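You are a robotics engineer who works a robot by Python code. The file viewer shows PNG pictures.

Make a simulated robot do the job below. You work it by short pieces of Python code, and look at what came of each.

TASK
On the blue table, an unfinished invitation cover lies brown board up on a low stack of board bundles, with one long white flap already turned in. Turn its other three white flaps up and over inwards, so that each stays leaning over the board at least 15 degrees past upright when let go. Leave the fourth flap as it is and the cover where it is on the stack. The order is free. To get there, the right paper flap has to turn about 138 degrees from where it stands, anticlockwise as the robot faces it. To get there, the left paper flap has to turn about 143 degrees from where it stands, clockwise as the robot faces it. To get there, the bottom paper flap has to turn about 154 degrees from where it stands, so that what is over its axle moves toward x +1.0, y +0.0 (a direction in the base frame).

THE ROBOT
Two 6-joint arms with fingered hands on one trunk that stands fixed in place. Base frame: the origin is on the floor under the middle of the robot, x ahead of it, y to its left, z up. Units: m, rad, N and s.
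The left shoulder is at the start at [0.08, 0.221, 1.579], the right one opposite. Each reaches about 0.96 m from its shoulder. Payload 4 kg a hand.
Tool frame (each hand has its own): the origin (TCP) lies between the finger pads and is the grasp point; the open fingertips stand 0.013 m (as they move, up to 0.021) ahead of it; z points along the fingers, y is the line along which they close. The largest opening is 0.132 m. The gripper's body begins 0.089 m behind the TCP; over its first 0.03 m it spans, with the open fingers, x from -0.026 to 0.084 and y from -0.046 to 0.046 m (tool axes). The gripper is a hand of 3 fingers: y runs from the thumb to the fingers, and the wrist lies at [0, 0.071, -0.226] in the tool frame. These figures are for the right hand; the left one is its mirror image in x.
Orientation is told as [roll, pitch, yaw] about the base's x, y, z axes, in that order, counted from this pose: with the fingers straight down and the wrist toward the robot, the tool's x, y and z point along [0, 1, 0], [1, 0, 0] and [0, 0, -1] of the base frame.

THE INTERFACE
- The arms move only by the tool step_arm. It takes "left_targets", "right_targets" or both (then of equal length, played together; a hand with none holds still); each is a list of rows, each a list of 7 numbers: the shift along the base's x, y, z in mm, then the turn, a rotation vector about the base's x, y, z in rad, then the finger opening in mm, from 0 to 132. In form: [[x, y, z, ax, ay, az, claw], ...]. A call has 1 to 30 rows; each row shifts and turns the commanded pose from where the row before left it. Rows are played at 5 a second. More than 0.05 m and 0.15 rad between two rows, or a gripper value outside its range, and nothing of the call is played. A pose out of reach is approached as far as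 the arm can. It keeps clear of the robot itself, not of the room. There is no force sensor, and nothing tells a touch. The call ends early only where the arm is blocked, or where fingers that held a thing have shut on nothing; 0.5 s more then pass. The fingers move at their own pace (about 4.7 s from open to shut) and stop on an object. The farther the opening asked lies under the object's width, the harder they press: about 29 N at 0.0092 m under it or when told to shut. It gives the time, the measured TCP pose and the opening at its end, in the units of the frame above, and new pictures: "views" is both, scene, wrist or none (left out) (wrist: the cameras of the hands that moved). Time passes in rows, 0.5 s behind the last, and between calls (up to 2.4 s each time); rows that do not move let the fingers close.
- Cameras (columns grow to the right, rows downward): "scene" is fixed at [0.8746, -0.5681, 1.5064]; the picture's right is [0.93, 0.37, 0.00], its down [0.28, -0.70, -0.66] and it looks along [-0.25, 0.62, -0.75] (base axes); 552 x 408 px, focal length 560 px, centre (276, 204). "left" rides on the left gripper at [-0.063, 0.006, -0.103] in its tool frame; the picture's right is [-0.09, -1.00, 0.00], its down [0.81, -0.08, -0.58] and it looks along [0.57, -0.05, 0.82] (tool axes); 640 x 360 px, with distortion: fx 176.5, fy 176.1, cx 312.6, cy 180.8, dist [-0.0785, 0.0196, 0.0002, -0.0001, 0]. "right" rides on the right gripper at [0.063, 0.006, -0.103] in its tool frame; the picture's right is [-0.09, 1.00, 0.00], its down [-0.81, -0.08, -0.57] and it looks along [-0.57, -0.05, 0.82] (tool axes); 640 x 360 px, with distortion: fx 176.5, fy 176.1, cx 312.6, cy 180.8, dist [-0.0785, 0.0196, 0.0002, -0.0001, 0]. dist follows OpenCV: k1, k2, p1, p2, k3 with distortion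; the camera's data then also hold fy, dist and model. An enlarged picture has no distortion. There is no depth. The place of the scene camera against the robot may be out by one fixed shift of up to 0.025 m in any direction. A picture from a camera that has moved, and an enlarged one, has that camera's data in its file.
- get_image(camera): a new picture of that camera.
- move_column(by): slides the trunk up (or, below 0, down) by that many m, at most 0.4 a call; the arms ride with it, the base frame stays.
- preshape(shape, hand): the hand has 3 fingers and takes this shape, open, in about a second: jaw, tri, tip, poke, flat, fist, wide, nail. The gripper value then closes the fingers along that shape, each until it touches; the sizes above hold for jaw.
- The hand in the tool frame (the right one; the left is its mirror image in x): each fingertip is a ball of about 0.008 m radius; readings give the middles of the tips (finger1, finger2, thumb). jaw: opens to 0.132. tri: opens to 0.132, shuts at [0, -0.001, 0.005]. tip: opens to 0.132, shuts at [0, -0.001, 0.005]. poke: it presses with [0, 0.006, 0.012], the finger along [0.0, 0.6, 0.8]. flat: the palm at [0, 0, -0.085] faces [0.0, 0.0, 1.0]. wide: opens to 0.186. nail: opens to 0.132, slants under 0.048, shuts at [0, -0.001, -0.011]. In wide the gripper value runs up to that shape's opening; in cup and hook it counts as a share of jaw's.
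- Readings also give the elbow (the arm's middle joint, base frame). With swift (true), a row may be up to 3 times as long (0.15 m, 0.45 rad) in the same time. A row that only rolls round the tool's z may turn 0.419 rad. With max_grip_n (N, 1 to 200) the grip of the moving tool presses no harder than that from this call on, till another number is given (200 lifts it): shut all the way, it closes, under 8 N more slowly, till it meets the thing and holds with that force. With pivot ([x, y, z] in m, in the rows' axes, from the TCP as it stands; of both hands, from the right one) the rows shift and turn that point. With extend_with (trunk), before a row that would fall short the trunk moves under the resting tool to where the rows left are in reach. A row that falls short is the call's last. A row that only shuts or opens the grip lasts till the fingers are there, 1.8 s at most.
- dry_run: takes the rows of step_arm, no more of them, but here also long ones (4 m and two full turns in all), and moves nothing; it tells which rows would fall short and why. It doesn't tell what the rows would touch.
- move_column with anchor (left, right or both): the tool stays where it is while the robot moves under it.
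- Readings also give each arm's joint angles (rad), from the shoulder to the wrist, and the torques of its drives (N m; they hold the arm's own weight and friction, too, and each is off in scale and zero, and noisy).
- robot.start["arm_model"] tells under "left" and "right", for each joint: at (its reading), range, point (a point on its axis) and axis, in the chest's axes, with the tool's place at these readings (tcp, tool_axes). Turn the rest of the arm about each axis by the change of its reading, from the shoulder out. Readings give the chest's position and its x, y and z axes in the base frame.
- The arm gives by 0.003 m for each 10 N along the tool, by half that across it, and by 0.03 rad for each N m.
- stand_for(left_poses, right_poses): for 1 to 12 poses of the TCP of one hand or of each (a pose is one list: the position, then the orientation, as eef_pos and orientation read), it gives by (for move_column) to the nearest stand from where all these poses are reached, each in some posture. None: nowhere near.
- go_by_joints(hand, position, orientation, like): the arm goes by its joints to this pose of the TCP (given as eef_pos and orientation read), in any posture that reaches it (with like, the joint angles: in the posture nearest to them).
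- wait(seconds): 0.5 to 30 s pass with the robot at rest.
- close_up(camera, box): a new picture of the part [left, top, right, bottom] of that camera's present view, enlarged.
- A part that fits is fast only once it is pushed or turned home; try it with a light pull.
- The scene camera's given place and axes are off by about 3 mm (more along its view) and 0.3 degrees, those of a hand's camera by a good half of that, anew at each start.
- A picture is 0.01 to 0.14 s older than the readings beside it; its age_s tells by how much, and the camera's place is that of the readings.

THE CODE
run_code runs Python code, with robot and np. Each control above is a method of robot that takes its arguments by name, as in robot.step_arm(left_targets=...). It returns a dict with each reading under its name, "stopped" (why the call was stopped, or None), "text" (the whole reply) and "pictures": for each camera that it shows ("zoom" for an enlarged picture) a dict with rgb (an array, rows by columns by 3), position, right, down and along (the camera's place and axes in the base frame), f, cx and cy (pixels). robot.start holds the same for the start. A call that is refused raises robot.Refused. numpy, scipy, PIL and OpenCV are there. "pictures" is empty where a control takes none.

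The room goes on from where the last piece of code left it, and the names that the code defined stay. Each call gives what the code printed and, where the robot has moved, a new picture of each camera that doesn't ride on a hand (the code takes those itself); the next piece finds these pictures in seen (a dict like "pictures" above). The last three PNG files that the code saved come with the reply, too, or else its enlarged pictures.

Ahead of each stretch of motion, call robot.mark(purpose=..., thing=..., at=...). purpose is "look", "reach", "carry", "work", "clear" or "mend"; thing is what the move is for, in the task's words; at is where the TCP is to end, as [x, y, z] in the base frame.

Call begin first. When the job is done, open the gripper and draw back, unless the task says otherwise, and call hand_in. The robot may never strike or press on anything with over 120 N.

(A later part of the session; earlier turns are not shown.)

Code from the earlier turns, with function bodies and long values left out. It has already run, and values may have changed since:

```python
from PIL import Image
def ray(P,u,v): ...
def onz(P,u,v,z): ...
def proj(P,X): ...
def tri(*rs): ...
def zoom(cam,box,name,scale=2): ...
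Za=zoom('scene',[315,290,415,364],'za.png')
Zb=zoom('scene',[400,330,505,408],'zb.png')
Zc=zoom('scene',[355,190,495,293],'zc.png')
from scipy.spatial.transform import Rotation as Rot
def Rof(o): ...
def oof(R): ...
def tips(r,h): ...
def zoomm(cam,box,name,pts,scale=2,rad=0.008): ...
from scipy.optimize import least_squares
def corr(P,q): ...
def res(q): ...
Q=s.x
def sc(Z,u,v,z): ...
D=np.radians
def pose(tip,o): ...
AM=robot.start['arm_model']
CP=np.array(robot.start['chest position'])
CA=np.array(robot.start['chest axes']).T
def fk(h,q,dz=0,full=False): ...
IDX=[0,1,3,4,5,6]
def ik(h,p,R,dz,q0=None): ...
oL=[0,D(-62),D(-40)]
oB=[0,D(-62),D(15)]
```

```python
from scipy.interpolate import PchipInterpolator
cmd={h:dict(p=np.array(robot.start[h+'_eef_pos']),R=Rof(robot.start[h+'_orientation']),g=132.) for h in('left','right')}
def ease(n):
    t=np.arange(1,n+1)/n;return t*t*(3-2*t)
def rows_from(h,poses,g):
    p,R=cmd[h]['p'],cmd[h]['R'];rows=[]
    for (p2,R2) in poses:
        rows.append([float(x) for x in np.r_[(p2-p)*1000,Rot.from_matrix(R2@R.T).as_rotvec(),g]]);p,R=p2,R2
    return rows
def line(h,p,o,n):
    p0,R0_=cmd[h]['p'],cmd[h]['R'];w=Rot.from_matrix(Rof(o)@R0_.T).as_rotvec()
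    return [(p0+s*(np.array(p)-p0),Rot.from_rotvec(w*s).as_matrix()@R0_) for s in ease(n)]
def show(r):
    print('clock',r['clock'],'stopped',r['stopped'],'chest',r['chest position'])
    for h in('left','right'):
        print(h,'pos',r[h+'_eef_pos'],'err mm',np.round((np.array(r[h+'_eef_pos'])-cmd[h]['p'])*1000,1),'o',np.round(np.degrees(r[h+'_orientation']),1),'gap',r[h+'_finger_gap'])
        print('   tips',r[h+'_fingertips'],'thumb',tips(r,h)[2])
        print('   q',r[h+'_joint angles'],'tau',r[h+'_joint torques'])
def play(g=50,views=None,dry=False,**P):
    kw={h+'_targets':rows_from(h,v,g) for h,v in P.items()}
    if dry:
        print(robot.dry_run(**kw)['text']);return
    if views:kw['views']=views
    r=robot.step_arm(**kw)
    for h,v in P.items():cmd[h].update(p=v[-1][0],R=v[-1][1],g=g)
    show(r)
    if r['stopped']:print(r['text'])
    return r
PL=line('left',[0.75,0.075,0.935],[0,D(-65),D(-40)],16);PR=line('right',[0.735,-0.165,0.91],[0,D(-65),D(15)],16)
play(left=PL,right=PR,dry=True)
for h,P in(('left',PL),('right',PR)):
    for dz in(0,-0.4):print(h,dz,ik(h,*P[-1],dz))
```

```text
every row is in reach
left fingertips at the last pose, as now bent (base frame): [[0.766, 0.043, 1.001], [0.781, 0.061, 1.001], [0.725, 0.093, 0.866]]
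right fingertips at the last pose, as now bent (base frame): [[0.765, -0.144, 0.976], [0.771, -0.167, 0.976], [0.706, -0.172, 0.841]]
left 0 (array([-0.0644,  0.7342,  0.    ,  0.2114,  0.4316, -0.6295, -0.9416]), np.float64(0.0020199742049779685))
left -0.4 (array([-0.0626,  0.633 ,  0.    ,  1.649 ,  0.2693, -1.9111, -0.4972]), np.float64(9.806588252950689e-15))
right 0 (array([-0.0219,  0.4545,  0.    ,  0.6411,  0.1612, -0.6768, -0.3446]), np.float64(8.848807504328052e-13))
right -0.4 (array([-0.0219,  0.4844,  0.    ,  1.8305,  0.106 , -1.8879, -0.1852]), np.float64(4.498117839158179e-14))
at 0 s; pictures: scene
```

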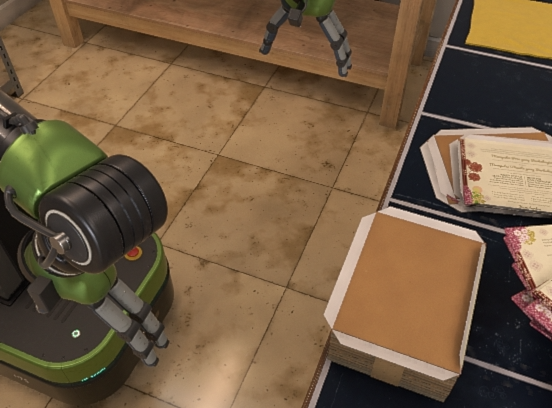

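```python
PL=line('left',[0.735,0.078,0.938],[0,D(-65),D(-40)],16);PR=line('right',[0.735,-0.165,0.91],[0,D(-65),D(15)],16)
print(ik('left',*PL[-1],0),ik('left',*PL[-1],-0.4))
robot.mark(purpose='reach',thing='invitation cover',at=[0.735,0.078,0.938])
r=play(left=PL,right=PR)
if not r['stopped']:
    r=robot.move_column(by=-0.4,anchor='both');show(r);print(r['text'][:300])
def grab(c,name,scale=2):
    P=robot.get_image(camera=c)['pictures'][c]
    im=Image.fromarray(P['rgb']);im.resize((im.width*scale,im.height*scale),Image.BICUBIC).save(name);return P
L1=grab('left','l1.png');R1=grab('right','r1.png');r1=r
```

```text
(array([-0.0587,  0.5569,  0.    ,  0.5603,  0.362 , -0.7924, -0.8528]), np.float64(2.73260985379987e-10)) (array([-0.0587,  0.6048,  0.    ,  1.7131,  0.2745, -1.9464, -0.49  ]), np.float64(3.0731735295549117e-13))
clock 4.7 stopped None chest [0.0034, 0.0001, 1.579]
left pos [0.7316, 0.0777, 0.9392] err mm [-3.4 -0.3  1.2] o [  0.5 -65.1 -40.4] gap 0.0492
   tips [[-0.0122, 0.0337, 0.0047], [0.0119, 0.0323, 0.0051], [-0.0002, -0.0337, 0.0041]] thumb [0.7235 0.0843 0.9069]
   q [-0.058, 0.513, 0.0, 0.646, 0.349, -0.827, -0.838] tau [-1.09, 12.68, -0.75, 6.54, 0.61, 0.65, -0.07]
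right pos [0.7323, -0.1665, 0.9104] err mm [-2.7 -1.5  0.4] o [  0.1 -65.   14.7] gap 0.0489
   tips [[0.0116, 0.0333, 0.007], [-0.0115, 0.0336, 0.0057], [-0.0003, -0.0342, 0.0036]] thumb [ 0.7216 -0.1696  0.8779]
   q [-0.023, 0.424, 0.0, 0.698, 0.157, -0.698, -0.335] tau [-0.22, 15.85, 2.36, 5.47, -0.1, 0.21, -0.16]
clock 11.0 stopped None chest [0.0038, 0.0004, 1.1796]
left pos [0.7308, 0.0788, 0.9398] err mm [-4.2  0.8  1.8] o [  0.5 -65.1 -40.4] gap 0.0492
   tips [[-0.0122, 0.0337, 0.0047], [0.0119, 0.0323, 0.0051], [-0.0002, -0.0337, 0.0041]] thumb [0.7227 0.0854 0.9075]
   q [-0.058, 0.597, 0.0, 1.74, 0.276, -1.958, -0.489] tau [-0.83, 13.31, -0.75, 6.92, 0.49, 0.58, 0.05]
right pos [0.7323, -0.1654, 0.9103] err mm [-2.7 -0.4  0.3] o [  0.1 -65.1  14.8] gap 0.0489
   tips [[0.0116, 0.0333, 0.007], [-0.0115, 0.0336, 0.0057], [-0.0003, -0.0342, 0.0036]] thumb [ 0.7216 -0.1685  0.8778]
   q [-0.021, 0.476, 0.0, 1.852, 0.106, -1.895, -0.182] tau [-0.43, 18.04, 2.32, 6.18, 0.03, 0.23, -0.18]
clock: 11.0
left_eef_pos: [0.7308, 0.0788, 0.9398]
left_orientation: [0.008, -1.137, -0.705]
left_finger_gap: 0.0492
left_shape: jaw
left_fingertips: [[-0.0122, 0.0337, 0.0047], [0.0119, 0.0323, 0.0051], [-0.0002, -0.0337, 0.0041]]
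left_joint angles: [-0.058, 0.597, 0.0, 1.74, 0.276, -1.958, -0.489]
at 11 s; pictures: scene, l1.png, r1.png
```

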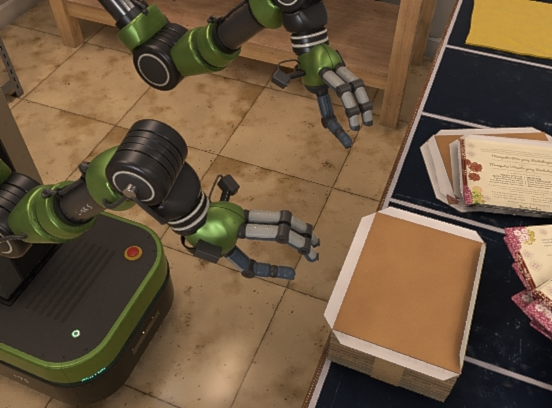

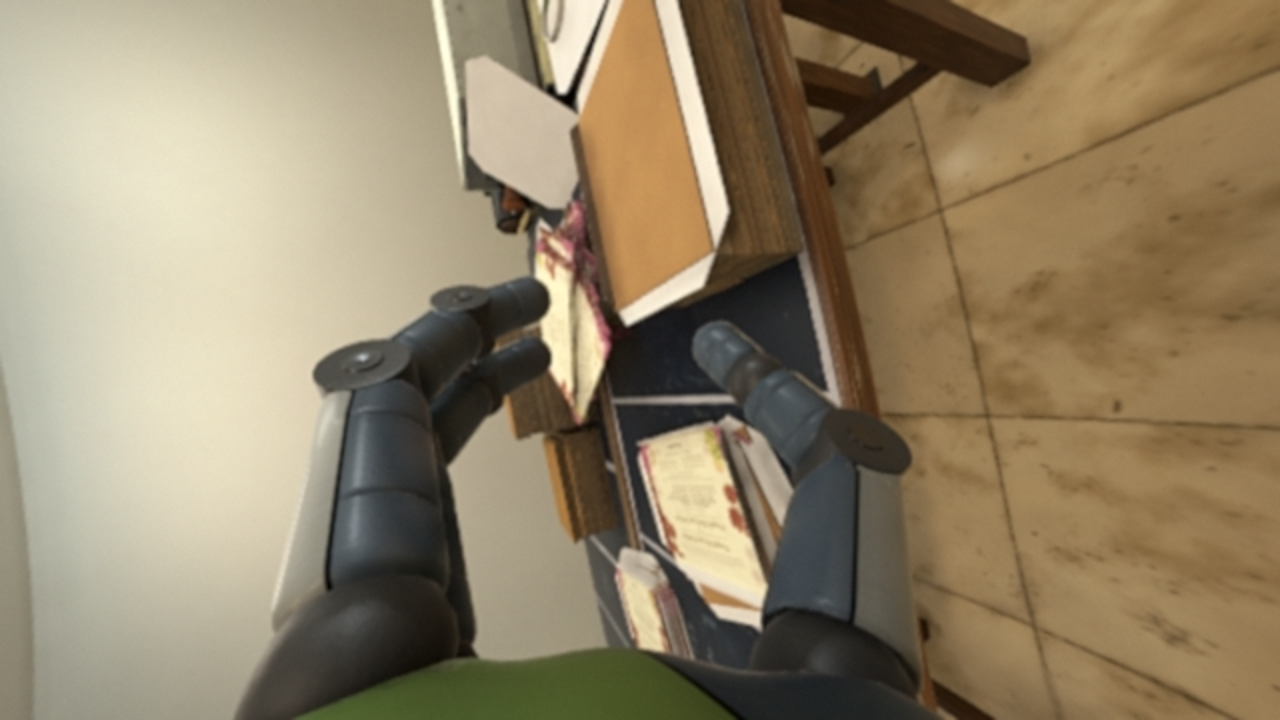

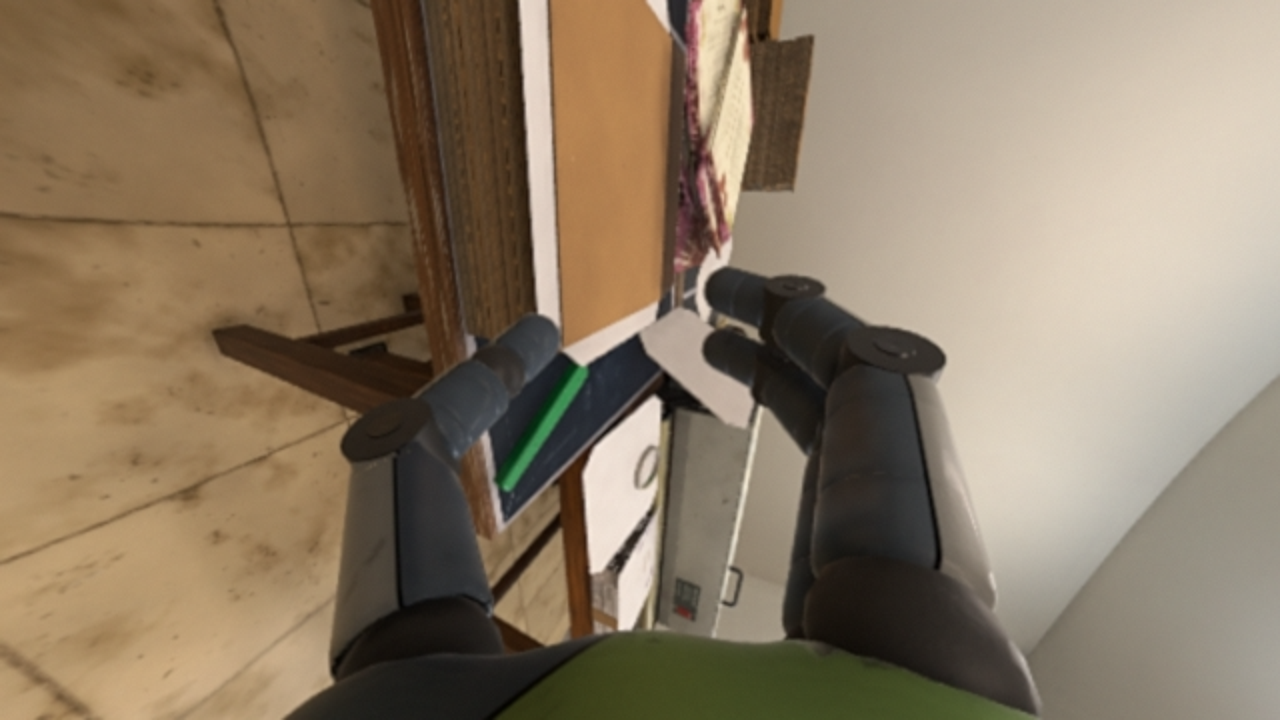

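```python
def totool(r,h,P,u,v,x):
    o,d=ray(P,u/2,v/2);R=Rof(r[h+'_orientation']);o=R.T@(o-np.array(r[h+'_eef_pos']));d=R.T@d
    return o+d*(x-o[0])/d[0]
print('tip',totool(r1,'right',R1,536,337,0),'dist',totool(r1,'right',R1,499,368,0),'mid',totool(r1,'right',R1,383,427,0.011),'edge',totool(r1,'right',R1,342,446,0.011))
print('ftip',totool(r1,'right',R1,730,292,0.012),totool(r1,'right',R1,796,287,0.021),totool(r1,'right',R1,897,349,0.023))
print('L tip',totool(r1,'left',L1,717,345,0))
def zoomc(cam,cu,cv,w,name):
    h=w*360/640 if cam!='scene' else w*408/552
    return zoom(cam,[int(cu-w/2),int(cv-h/2),int(cu+w/2),int(cv+h/2)],name)
ZL=zoomc('left',340,130,150,'zl.png');ZR=zoomc('right',300,160,120,'zr.png')
ZS=zoom('scene',[205,195,335,291],'zs.png')
print(proj(corr(ZS,Q),tips(r1,'right'))*2)
```

```text
tip [ 0.     -0.0329  0.0086] dist [ 0.     -0.0415 -0.0097] mid [ 0.011  -0.0555 -0.0463] edge [ 0.011  -0.0625 -0.0517]
ftip [0.012  0.0366 0.0075] [ 0.021   0.0498 -0.0117] [ 0.023   0.0553 -0.0471]
L tip [ 0.     -0.0315  0.0024]
[[924.2271 405.553 ]
 [905.6332 523.5174]
 [704.2982 672.9475]]
at 11 s; pictures: zl.png, zr.png, zs.png
```

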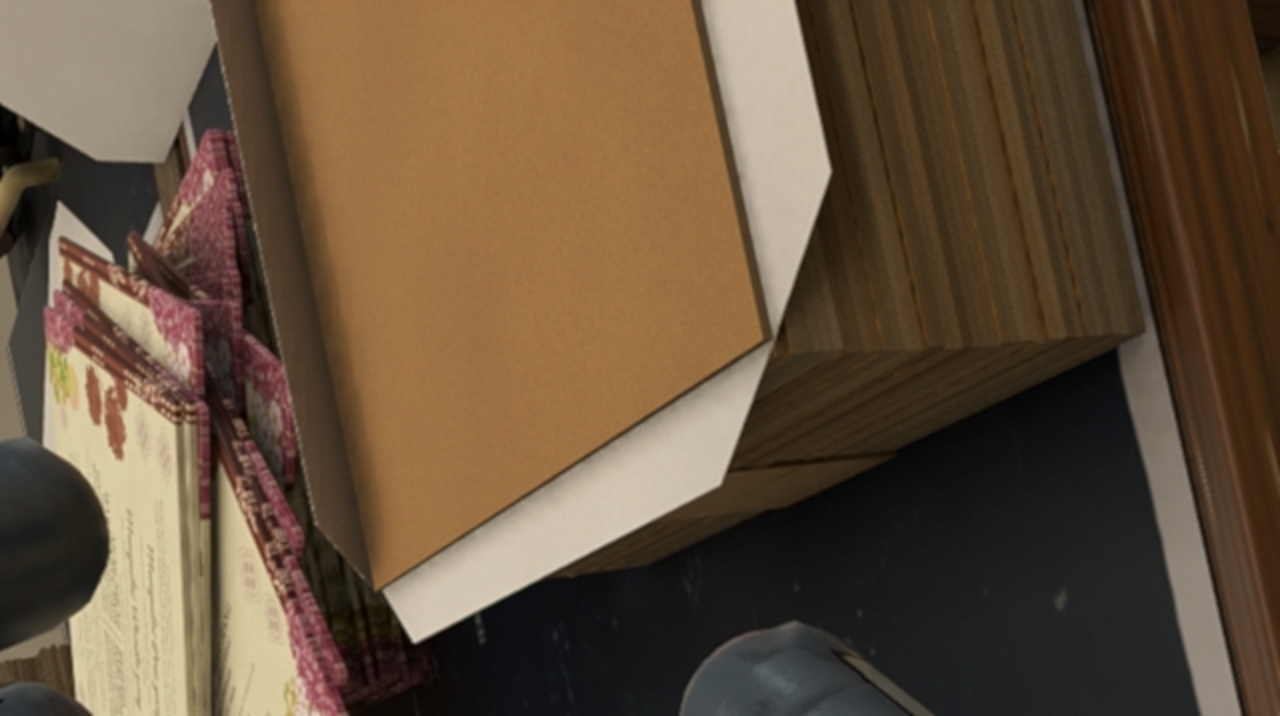

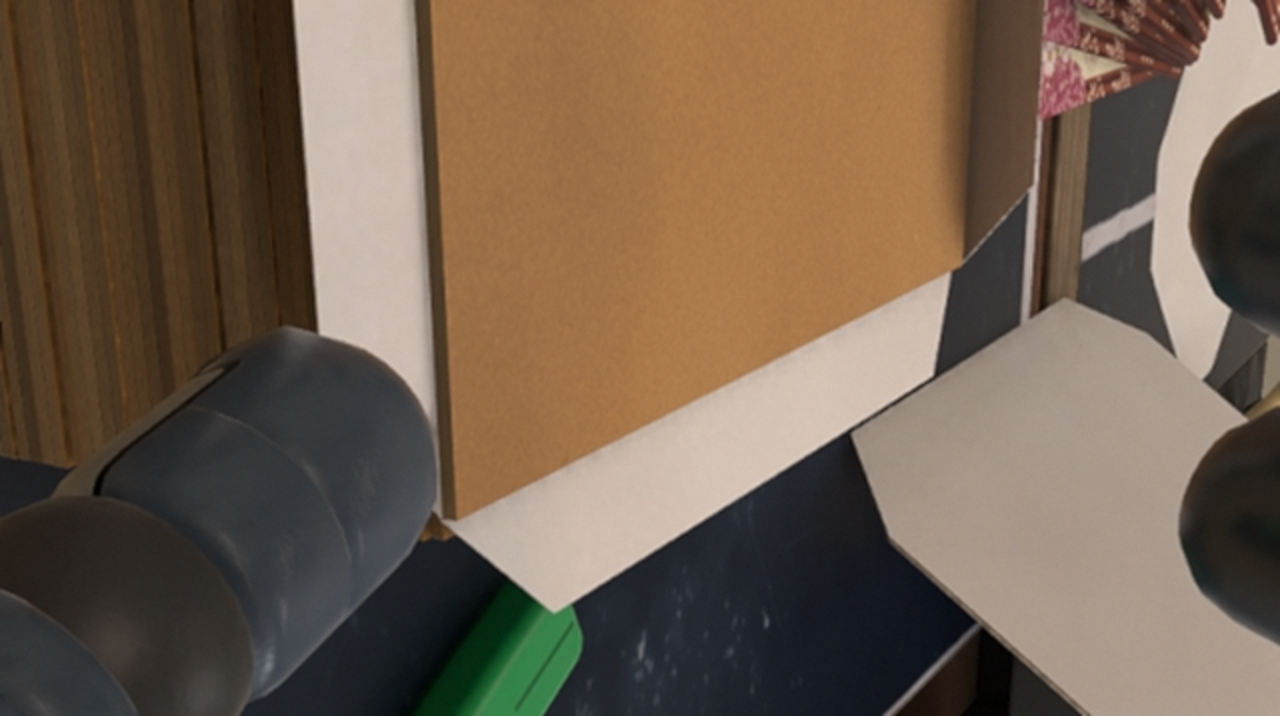

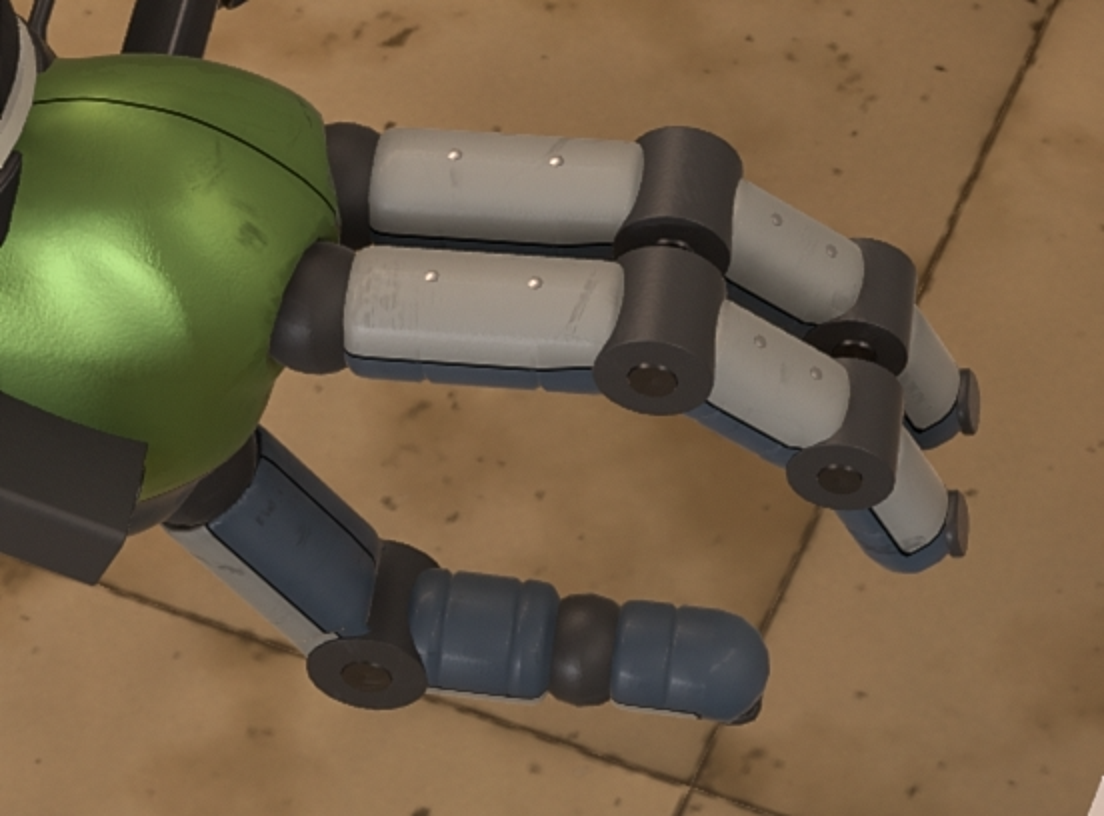

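```python
T={'NL':[(Zc,168,173),(ZL,762,339)],'FL':[(Zc,1032,423),(ZL,376,588)],'lf_n':[(Zc,276,133),(ZL,723,484)],'lf_f':[(Zc,950,326),(ZL,415,643)],'bf_l':[(Zc,57,219),(ZL,831,172)],'far_l':[(Zc,1002,432),(ZL,315,522)],
'NR':[(Za,191,427),(ZR,456,519)],'FR':[(Zb,632,455),(ZR,962,266)],'rf_n':[(Za,287,594),(ZR,555,612)],'rf_f':[(Zb,455,527),(ZR,934,375)],'far_r':[(Zb,629,250),(ZR,1031,188)]}
for k,(a,b) in T.items():
    X,e=tri(ray(corr(a[0],Q),a[1]/2,a[2]/2),ray(b[0],b[1]/2,b[2]/2));print(k,X,np.round(e[0]*2000,1))
print('open thumb',totool(robot.start,'right',right0,211*2,174*2,0),totool(robot.start,'right',right0,207*2,187*2,0),totool(robot.start,'right',right0,185*2,217*2,0.011))
print('open thumb L',totool(robot.start,'left',left0,415*2,179*2,0),totool(robot.start,'left',left0,419*2,191*2,0),totool(robot.start,'left',left0,441*2,223*2,-0.011))
print('L50',totool(r1,'left',L1,717,345,0),totool(r1,'left',L1,752,378,0),totool(r1,'left',L1,868,438,-0.011))
ZSc=corr(ZS,Q);print(totool(r1,'right',ZSc,714,663,0),totool(r1,'right',ZSc,590,650,0),totool(r1,'right',ZSc,366,676,-0.011))
```

```text
NL [0.8003 0.0236 0.8363] 1.2
FL [0.9717 0.0238 0.8365] 1.5
lf_n [0.8178 0.0422 0.8362] 0.8
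lf_f [0.9534 0.0425 0.8365] 1.9
bf_l [0.7822 0.0058 0.833 ] 0.4
far_l [0.9645 0.0055 0.8526] 2.1
NR [ 0.7997 -0.2016  0.8364] 1.3
FR [ 0.9704 -0.2022  0.8378] 1.7
rf_n [ 0.8175 -0.2198  0.8385] 1.4
rf_f [ 0.9521 -0.22    0.8395] 2.4
far_r [ 0.9632 -0.1845  0.8531] 1.4
open thumb [ 0.     -0.08    0.0097] [ 0.     -0.0744 -0.0076] [ 0.011  -0.0602 -0.047 ]
open thumb L [ 0.     -0.0757 -0.0005] [ 0.     -0.0713 -0.0149] [-0.011  -0.057  -0.0527]
L50 [ 0.     -0.0315  0.0024] [ 0.     -0.0388 -0.0158] [-0.011  -0.0519 -0.0502]
[ 0.     -0.0313  0.0039] [ 0.     -0.0396 -0.0143] [-0.011  -0.0519 -0.0468]
at 11 s; pictures: none, as the robot has not moved
```

```python
for h in('left','right'):cmd[h].update(p=np.array(r1[h+'_eef_pos']),R=Rof(r1[h+'_orientation']))
G=90;TH=np.array([0,-0.054,0.004]);ZB=0.8365
oL=[0,D(-65),D(-40)];oR=[0,D(-65),D(40)]
def thumb_cmd(h):return cmd[h]['p']+cmd[h]['R']@TH
def tpath(h,way,o,n,rot_by=1.0,s=None):
    W=np.array([thumb_cmd(h)]+[list(w) for w in way]);d=np.r_[0,np.cumsum(np.linalg.norm(np.diff(W,axis=0),axis=1))];d/=d[-1]
    f=PchipInterpolator(d,W);Ra=cmd[h]['R'];w=Rot.from_matrix(Rof(o)@Ra.T).as_rotvec();out=[]
    for t in (ease(n) if s is None else s):
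        R=Rot.from_rotvec(w*min(1,t/rot_by)).as_matrix()@Ra;out.append((f(t)-R@TH,R))
    return out
def spheres(h,p,R):
    sg=1 if h=='right' else -1;S=[]
    for t in np.linspace(0,1,8):
        for x,y in((0.012,1),(-0.012,1),(0,-1)):S.append((x,y*np.interp(t,[0,.55,1],[.054,.056,.03]),0.004-0.095*t,0.011))
    S+=[(0,0,-0.115,0.046),(sg*0.066,0.006,-0.115,0.026),(0,0.03,-0.17,0.045),(0,0.071,-0.226,0.075)]
    S=np.array(S);return p+S[:,:3]@R.T,S[:,3]
def clear(PL,PR):
    m=9
    for a,b in zip(PL,PR):
        A,ra=spheres('left',*a);B,rb=spheres('right',*b)
        m=min(m,(np.linalg.norm(A[:,None]-B[None],axis=2)-ra[:,None]-rb[None]).min())
    return m
def tp(t,o):return (np.array(t)-Rof(o)@TH,Rof(o))
HOLD=[0.85,-0.05,ZB+0.008]
PL=tpath('left',[[0.835,-0.034,0.872],[0.85,-0.05,ZB+0.015]],oL,12)
PR=tpath('right',[[0.757,-0.158,0.822],[0.785,-0.15,0.814]],oR,12)
print(clear(PL,PR),clear([tp(HOLD,oL)],[tp([0.812,-0.15,0.848],oR)]),clear([tp(HOLD,oL)],[tp([0.85,-0.19,0.848],oR)]))
for h,t,o in[('left',HOLD,oL),('right',[0.785,-0.15,0.814],oR),('right',[0.785,-0.15,0.865],oR),('right',[0.85,-0.217,0.814],oR),('right',[0.85,-0.1,0.844],oR),('left',[0.85,0.04,0.814],oL)]:print(h,t,ik(h,*tp(t,o),-0.4))
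play(g=G,left=PL+[tp(np.array(HOLD)-[0,0,0.008],oL)],right=PR+PR[-1:],dry=True)
```

```text
0.05264123779689911 0.020146349964035908 0.041034959703973736
left [0.85, -0.05, 0.8445] (array([-0.2571,  0.9773,  0.    ,  0.859 ,  0.183 , -1.4392, -0.4284]), np.float64(7.081597014741695e-12))
right [0.785, -0.15, 0.814] (array([ 0.0496,  0.6663,  0.    ,  1.3573,  0.2937, -1.689 , -0.6635]), np.float64(2.8208102198542527e-14))
right [0.785, -0.15, 0.865] (array([ 0.0496,  0.7232,  0.    ,  1.4128,  0.2994, -1.7966, -0.6301]), np.float64(8.689493426149196e-14))
right [0.85, -0.217, 0.814] (array([ 0.1466,  0.8958,  0.    ,  0.9279,  0.322 , -1.526 , -0.8109]), np.float64(2.2133199222137368e-10))
right [0.85, -0.1, 0.844] (array([-0.0323,  0.892 ,  0.    ,  1.0241,  0.2642, -1.5649, -0.6205]), np.float64(6.075492824008709e-13))
left [0.85, 0.04, 0.814] (array([-0.1238,  0.8875,  0.    ,  0.9444,  0.2331, -1.4616, -0.5561]), np.float64(3.1726831863048203e-10))
every row is in reach
left fingertips at the last pose, as now bent (base frame): [[0.872, -0.084, 0.914], [0.888, -0.065, 0.914], [0.858, -0.056, 0.853]]
right fingertips at the last pose, as now bent (base frame): [[0.808, -0.116, 0.892], [0.823, -0.134, 0.892], [0.792, -0.145, 0.832]]
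at 11 s; pictures: scene
```

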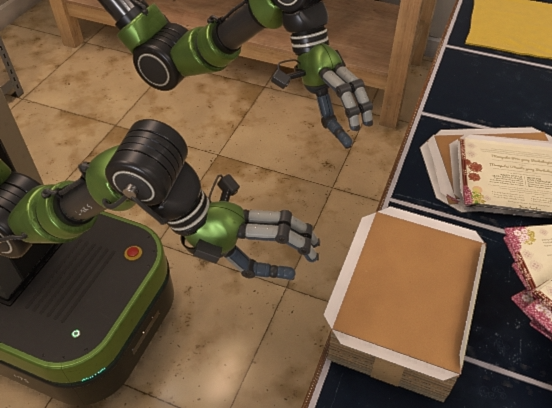

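```python
PL=tpath('left',[[0.835,-0.034,0.872],[0.85,-0.05,ZB+0.015]],oL,14)
PR=tpath('right',[[0.757,-0.158,0.822],[0.785,-0.15,0.814]],oR,14)
robot.mark(purpose='reach',thing='bottom paper flap',at=[float(x) for x in PR[-1][0]])
r2=play(g=G,left=PL,right=PR)
L2=grab('left','l1.png');R2=grab('right','r1.png')
Z2=zoom('scene',[280,190,520,390],'zs.png')
```

```text
clock 14.3 stopped None chest [0.0046, -0.0, 1.1806]
left pos [0.8654, -0.0622, 0.9012] err mm [ 0.7  0.1 -0.9] o [  0.5 -65.1 -40.4] gap 0.0901
   tips [[-0.0115, 0.0528, 0.0055], [0.0125, 0.0535, 0.005], [-0.0006, -0.054, 0.0036]] thumb [ 0.8502 -0.05    0.8507]
   q [-0.258, 0.972, 0.0, 0.894, 0.182, -1.461, -0.428] tau [-1.22, 18.18, -1.13, 7.58, 0.36, 0.77, 0.08]
right pos [0.8003, -0.1375, 0.8653] err mm [0.6 0.2 0.7] o [  0.6 -65.   39.2] gap 0.0905
   tips [[0.0119, 0.0528, 0.0061], [-0.0125, 0.0527, 0.0057], [-0.0004, -0.0536, 0.0037]] thumb [ 0.7856 -0.15    0.8152]
   q [0.049, 0.663, 0.0, 1.372, 0.295, -1.7, -0.654] tau [0.03, 21.36, 2.18, 6.2, 0.19, 0.31, -0.25]
at 14 s; pictures: scene, l1.png, r1.png, zs.png
```

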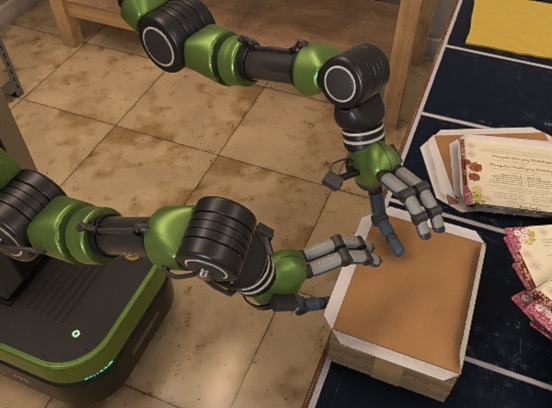

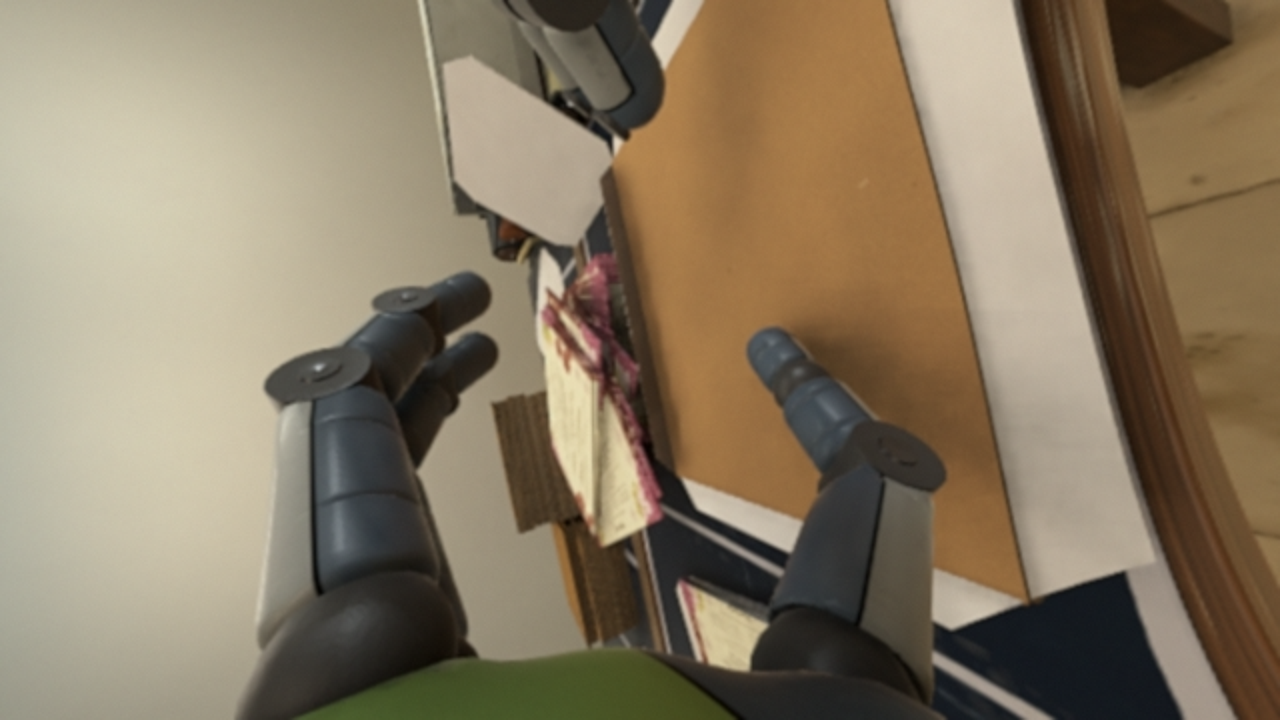

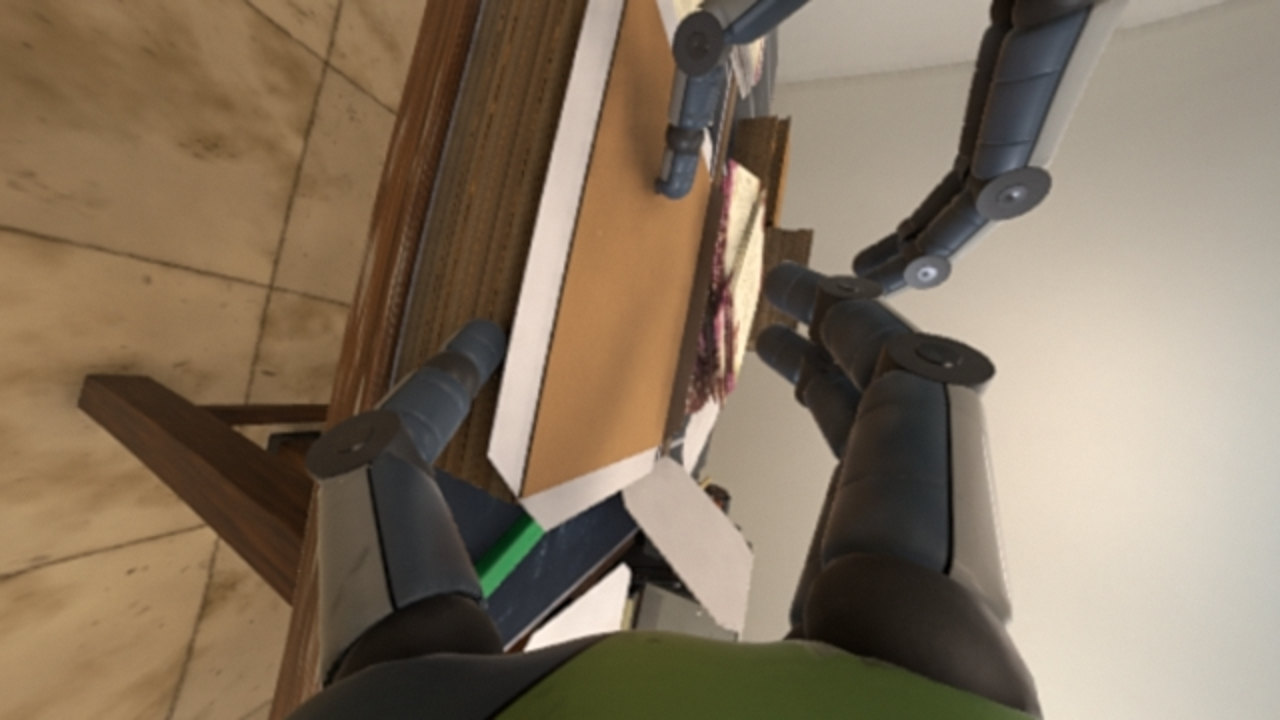

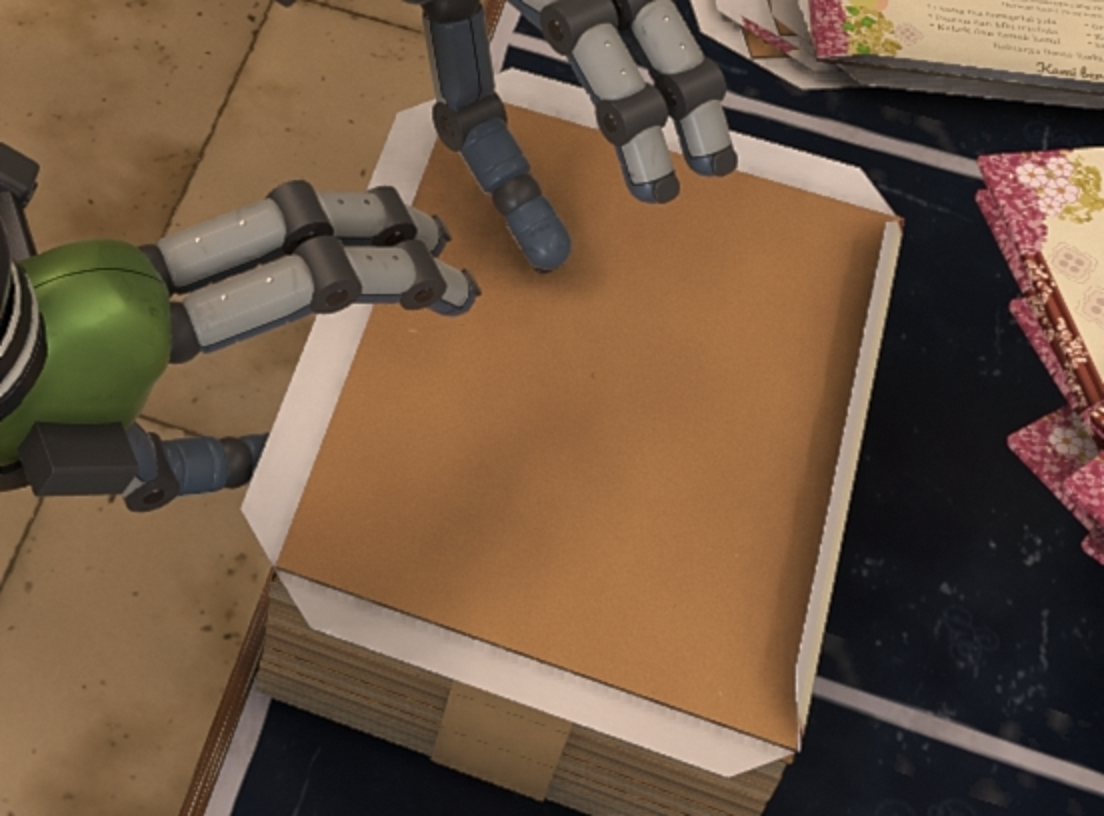

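```python
ZL2=zoomc('left',520,290,140,'zl.png');ZR2=zoomc('right',270,240,110,'zr.png');ZR2b=zoomc('right',340,58,200,'zr2.png')
print(proj(ZR2b,tips(r2,'left'))*2)
print(proj(ZL2,[[0.8003,0.0236,0.8363],[0.7822,0.0058,0.833],[0.8178,0.0422,0.8362]])*2)
print(proj(ZR2,[[0.7997,-0.2016,0.8364],[0.8175,-0.2198,0.8385]])*2)
```

```text
[[1169.5497  895.5411]
 [1172.1162  818.6224]
 [ 606.3017  585.7035]]
[[ 572.434   437.6699]
 [1083.0351  244.1452]
 [ 256.7781  565.3367]]
[[556.6392 455.3547]
 [686.2719 643.2399]]
at 14 s; pictures: zl.png, zr.png, zr2.png
```

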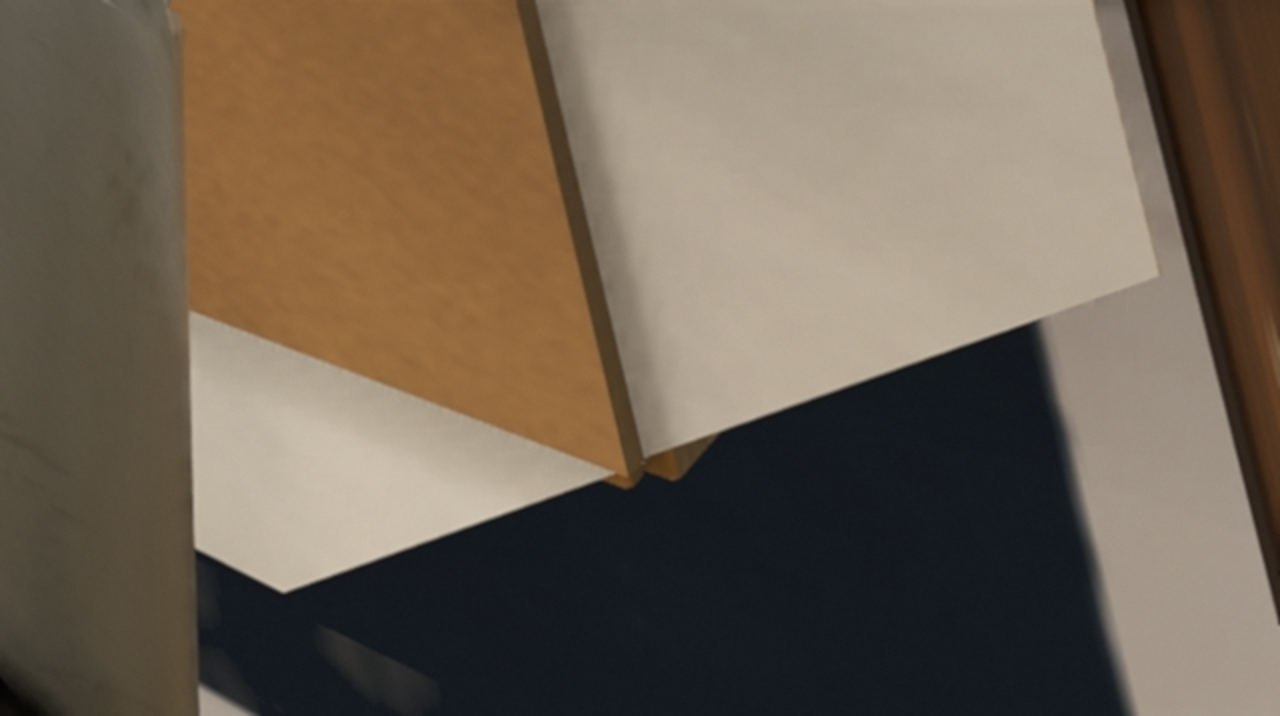

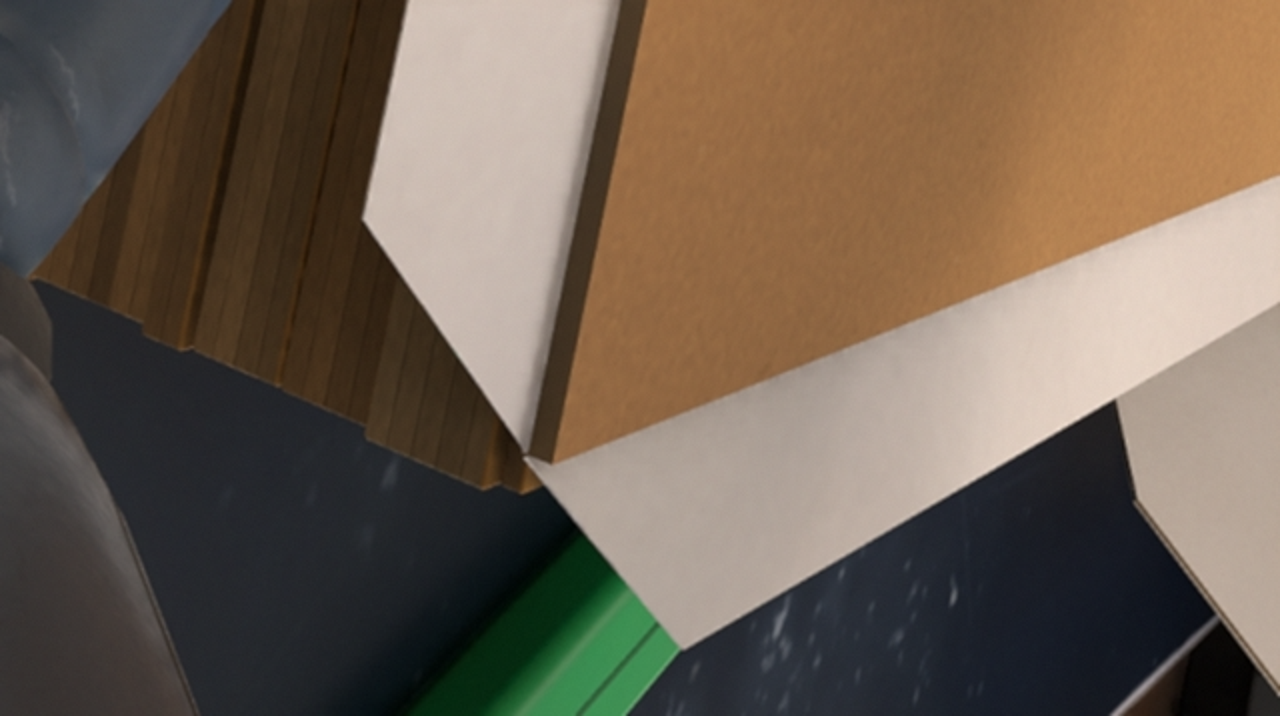

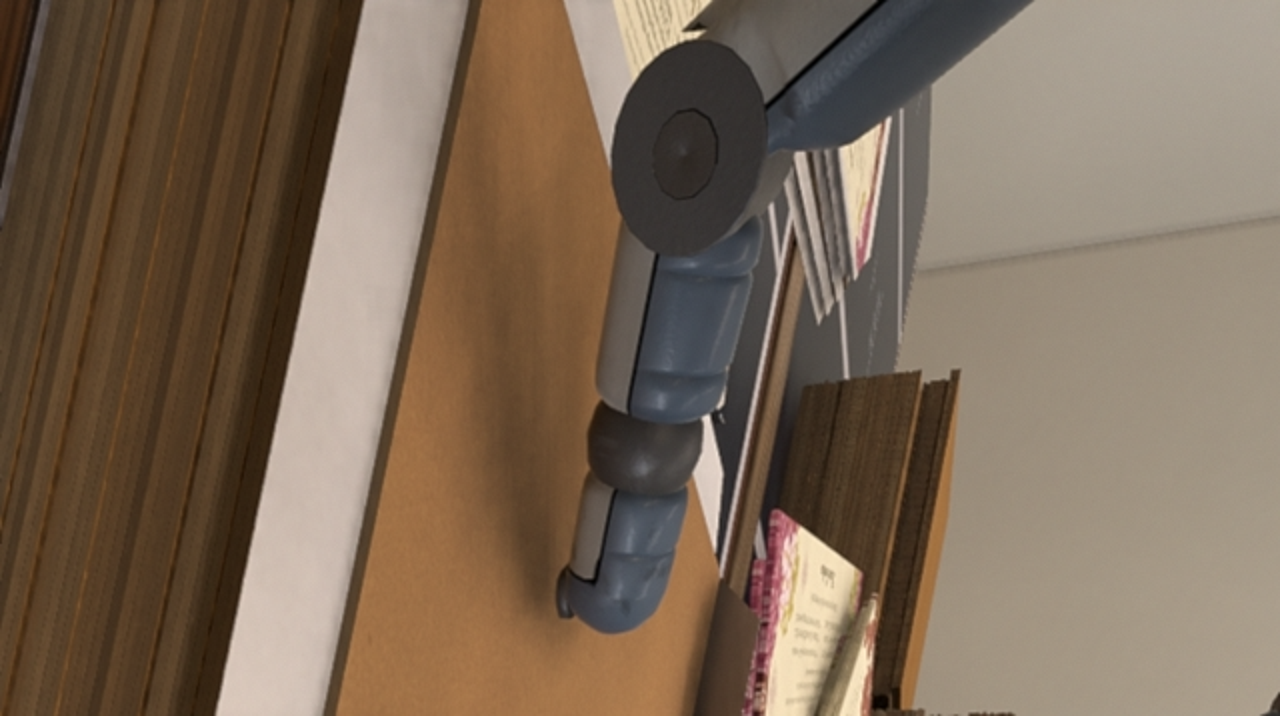

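```python
def rr(Z,u,v):
    return ray(corr(Z,Q) if abs(Z['position'][2]-1.5064)<1e-3 else Z,u/2,v/2)
for k,ob in {'NL':[(Zc,168,173),(ZL2,627,477)],'NL_ll':[(ZL,762,339),(ZL2,627,477)],'bfl':[(Zc,57,219),(ZL2,1158,275)],'lfn':[(Zc,276,133),(ZL2,283,593)],'NR':[(Za,191,427),(ZR2,553,463)],'NR_rr':[(ZR,456,519),(ZR2,553,463)],'bfr':[(Za,98,271),(ZR2,363,218)],'rfn':[(Za,287,594),(ZR2,682,650)]}.items():
    X,e=tri(*[rr(*o) for o in ob]);print(k,X,np.round(e[0]*2000,1))
PL=tpath('left',[[0.85,-0.05,ZB+0.0055]],oL,4)
robot.mark(purpose='work',thing='hold the invitation cover down',at=[float(x) for x in PL[-1][0]])
r3=play(g=G,left=PL)
ZR3b=zoomc('right',340,58,200,'zr2.png')
```

```text
NL [0.7997 0.027  0.8324] 0.8
NL_ll [0.7984 0.0243 0.8378] 1.3
bfl [0.7814 0.0087 0.8292] 0.6
lfn [0.8175 0.0443 0.8342] 1.1
NR [ 0.7994 -0.2021  0.8364] 0.2
NR_rr [ 0.7874 -0.1958  0.8453] 0.6
bfr [ 0.7814 -0.1837  0.8327] 0.2
rfn [ 0.8172 -0.2203  0.8384] 0.1
clock 15.7 stopped None chest [0.003, 0.0001, 1.1813]
left pos [0.8656, -0.0628, 0.8922] err mm [ 0.9 -0.5 -0.4] o [  0.6 -65.  -40.4] gap 0.0884
   tips [[-0.0115, 0.0528, 0.0055], [0.0125, 0.0535, 0.005], [-0.0004, -0.0509, 0.0056]] thumb [ 0.8529 -0.0524  0.8437]
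   q [-0.258, 0.969, 0.0, 0.876, 0.18, -1.443, -0.429] tau [-0.98, 15.24, -0.93, 6.52, 0.25, 0.27, 0.01]
right pos [0.8001, -0.1376, 0.8653] err mm [0.4 0.1 0.7] o [  0.5 -65.   39.2] gap 0.0905
   tips [[0.0119, 0.0528, 0.0061], [-0.0125, 0.0527, 0.0057], [-0.0004, -0.0536, 0.0037]] thumb [ 0.7854 -0.1501  0.8152]
   q [0.049, 0.665, 0.0, 1.37, 0.293, -1.698, -0.654] tau [-0.2, 20.89, 2.61, 6.67, 0.35, 0.25, -0.24]
at 16 s; pictures: scene, zr2.png
```

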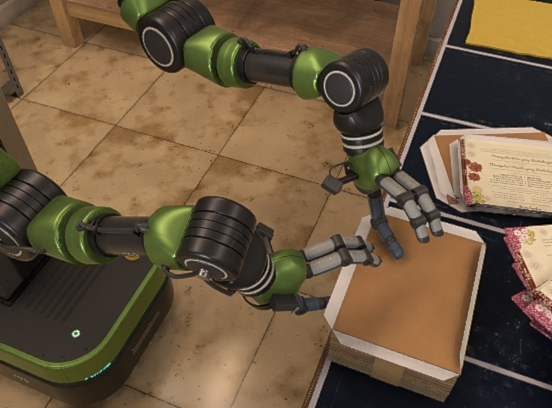

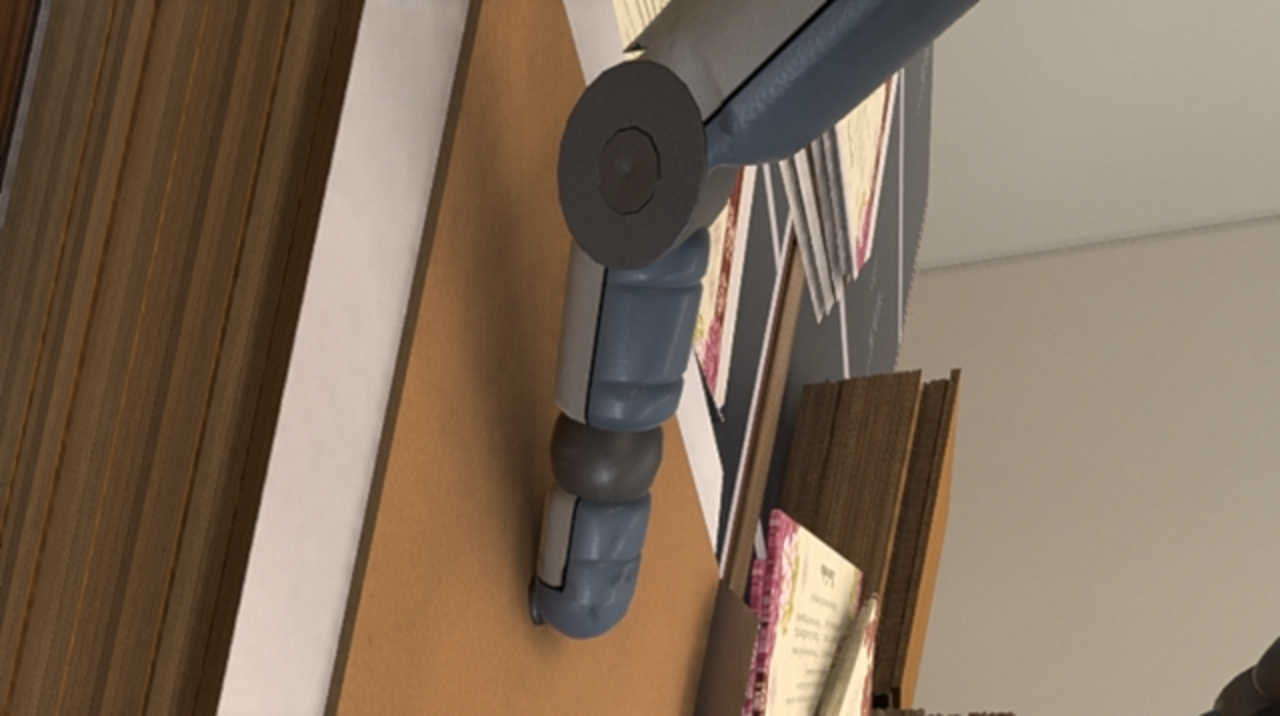

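```python
n=10
PR=tpath('right',[[0.7855,-0.15,0.834],[0.7875,-0.15,0.844],[0.793,-0.15,0.849]],oR,n)
PL=tpath('left',[[0.85,-0.05,ZB+0.0035]],oL,n,s=np.minimum(1,np.arange(1,n+1)/2))
robot.mark(purpose='work',thing='bottom paper flap',at=[float(x) for x in PR[-1][0]])
r4=play(g=G,left=PL,right=PR)
R4=zoomc('right',290,150,380,'zr2.png');Z4=zoom('scene',[280,190,520,390],'zs.png')
```

```text
clock 18.2 stopped None chest [0.0039, 0.0001, 1.1799]
left pos [0.8659, -0.0633, 0.8948] err mm [ 1.2 -1.   4.2] o [ -0.2 -65.2 -40.1] gap 0.0892
   tips [[-0.0115, 0.0528, 0.0055], [0.0125, 0.0535, 0.005], [0.0005, -0.054, 0.0036]] thumb [ 0.8514 -0.0504  0.8443]
   q [-0.257, 0.976, 0.0, 0.864, 0.185, -1.438, -0.431] tau [-0.59, 12.49, -1.03, 3.75, -0.01, -0.84, 0.01]
right pos [0.8067, -0.1387, 0.9008] err mm [-1.  -1.   1.2] o [  0.8 -64.7  39.1] gap 0.0913
   tips [[0.0119, 0.0528, 0.0061], [-0.0125, 0.0527, 0.0057], [-0.0004, -0.0536, 0.0037]] thumb [ 0.7917 -0.1513  0.8508]
   q [0.049, 0.723, 0.0, 1.37, 0.298, -1.758, -0.637] tau [0.39, 23.2, 2.27, 6.32, 0.07, 0.45, -0.07]
at 18 s; pictures: scene, zr2.png, zs.png
```

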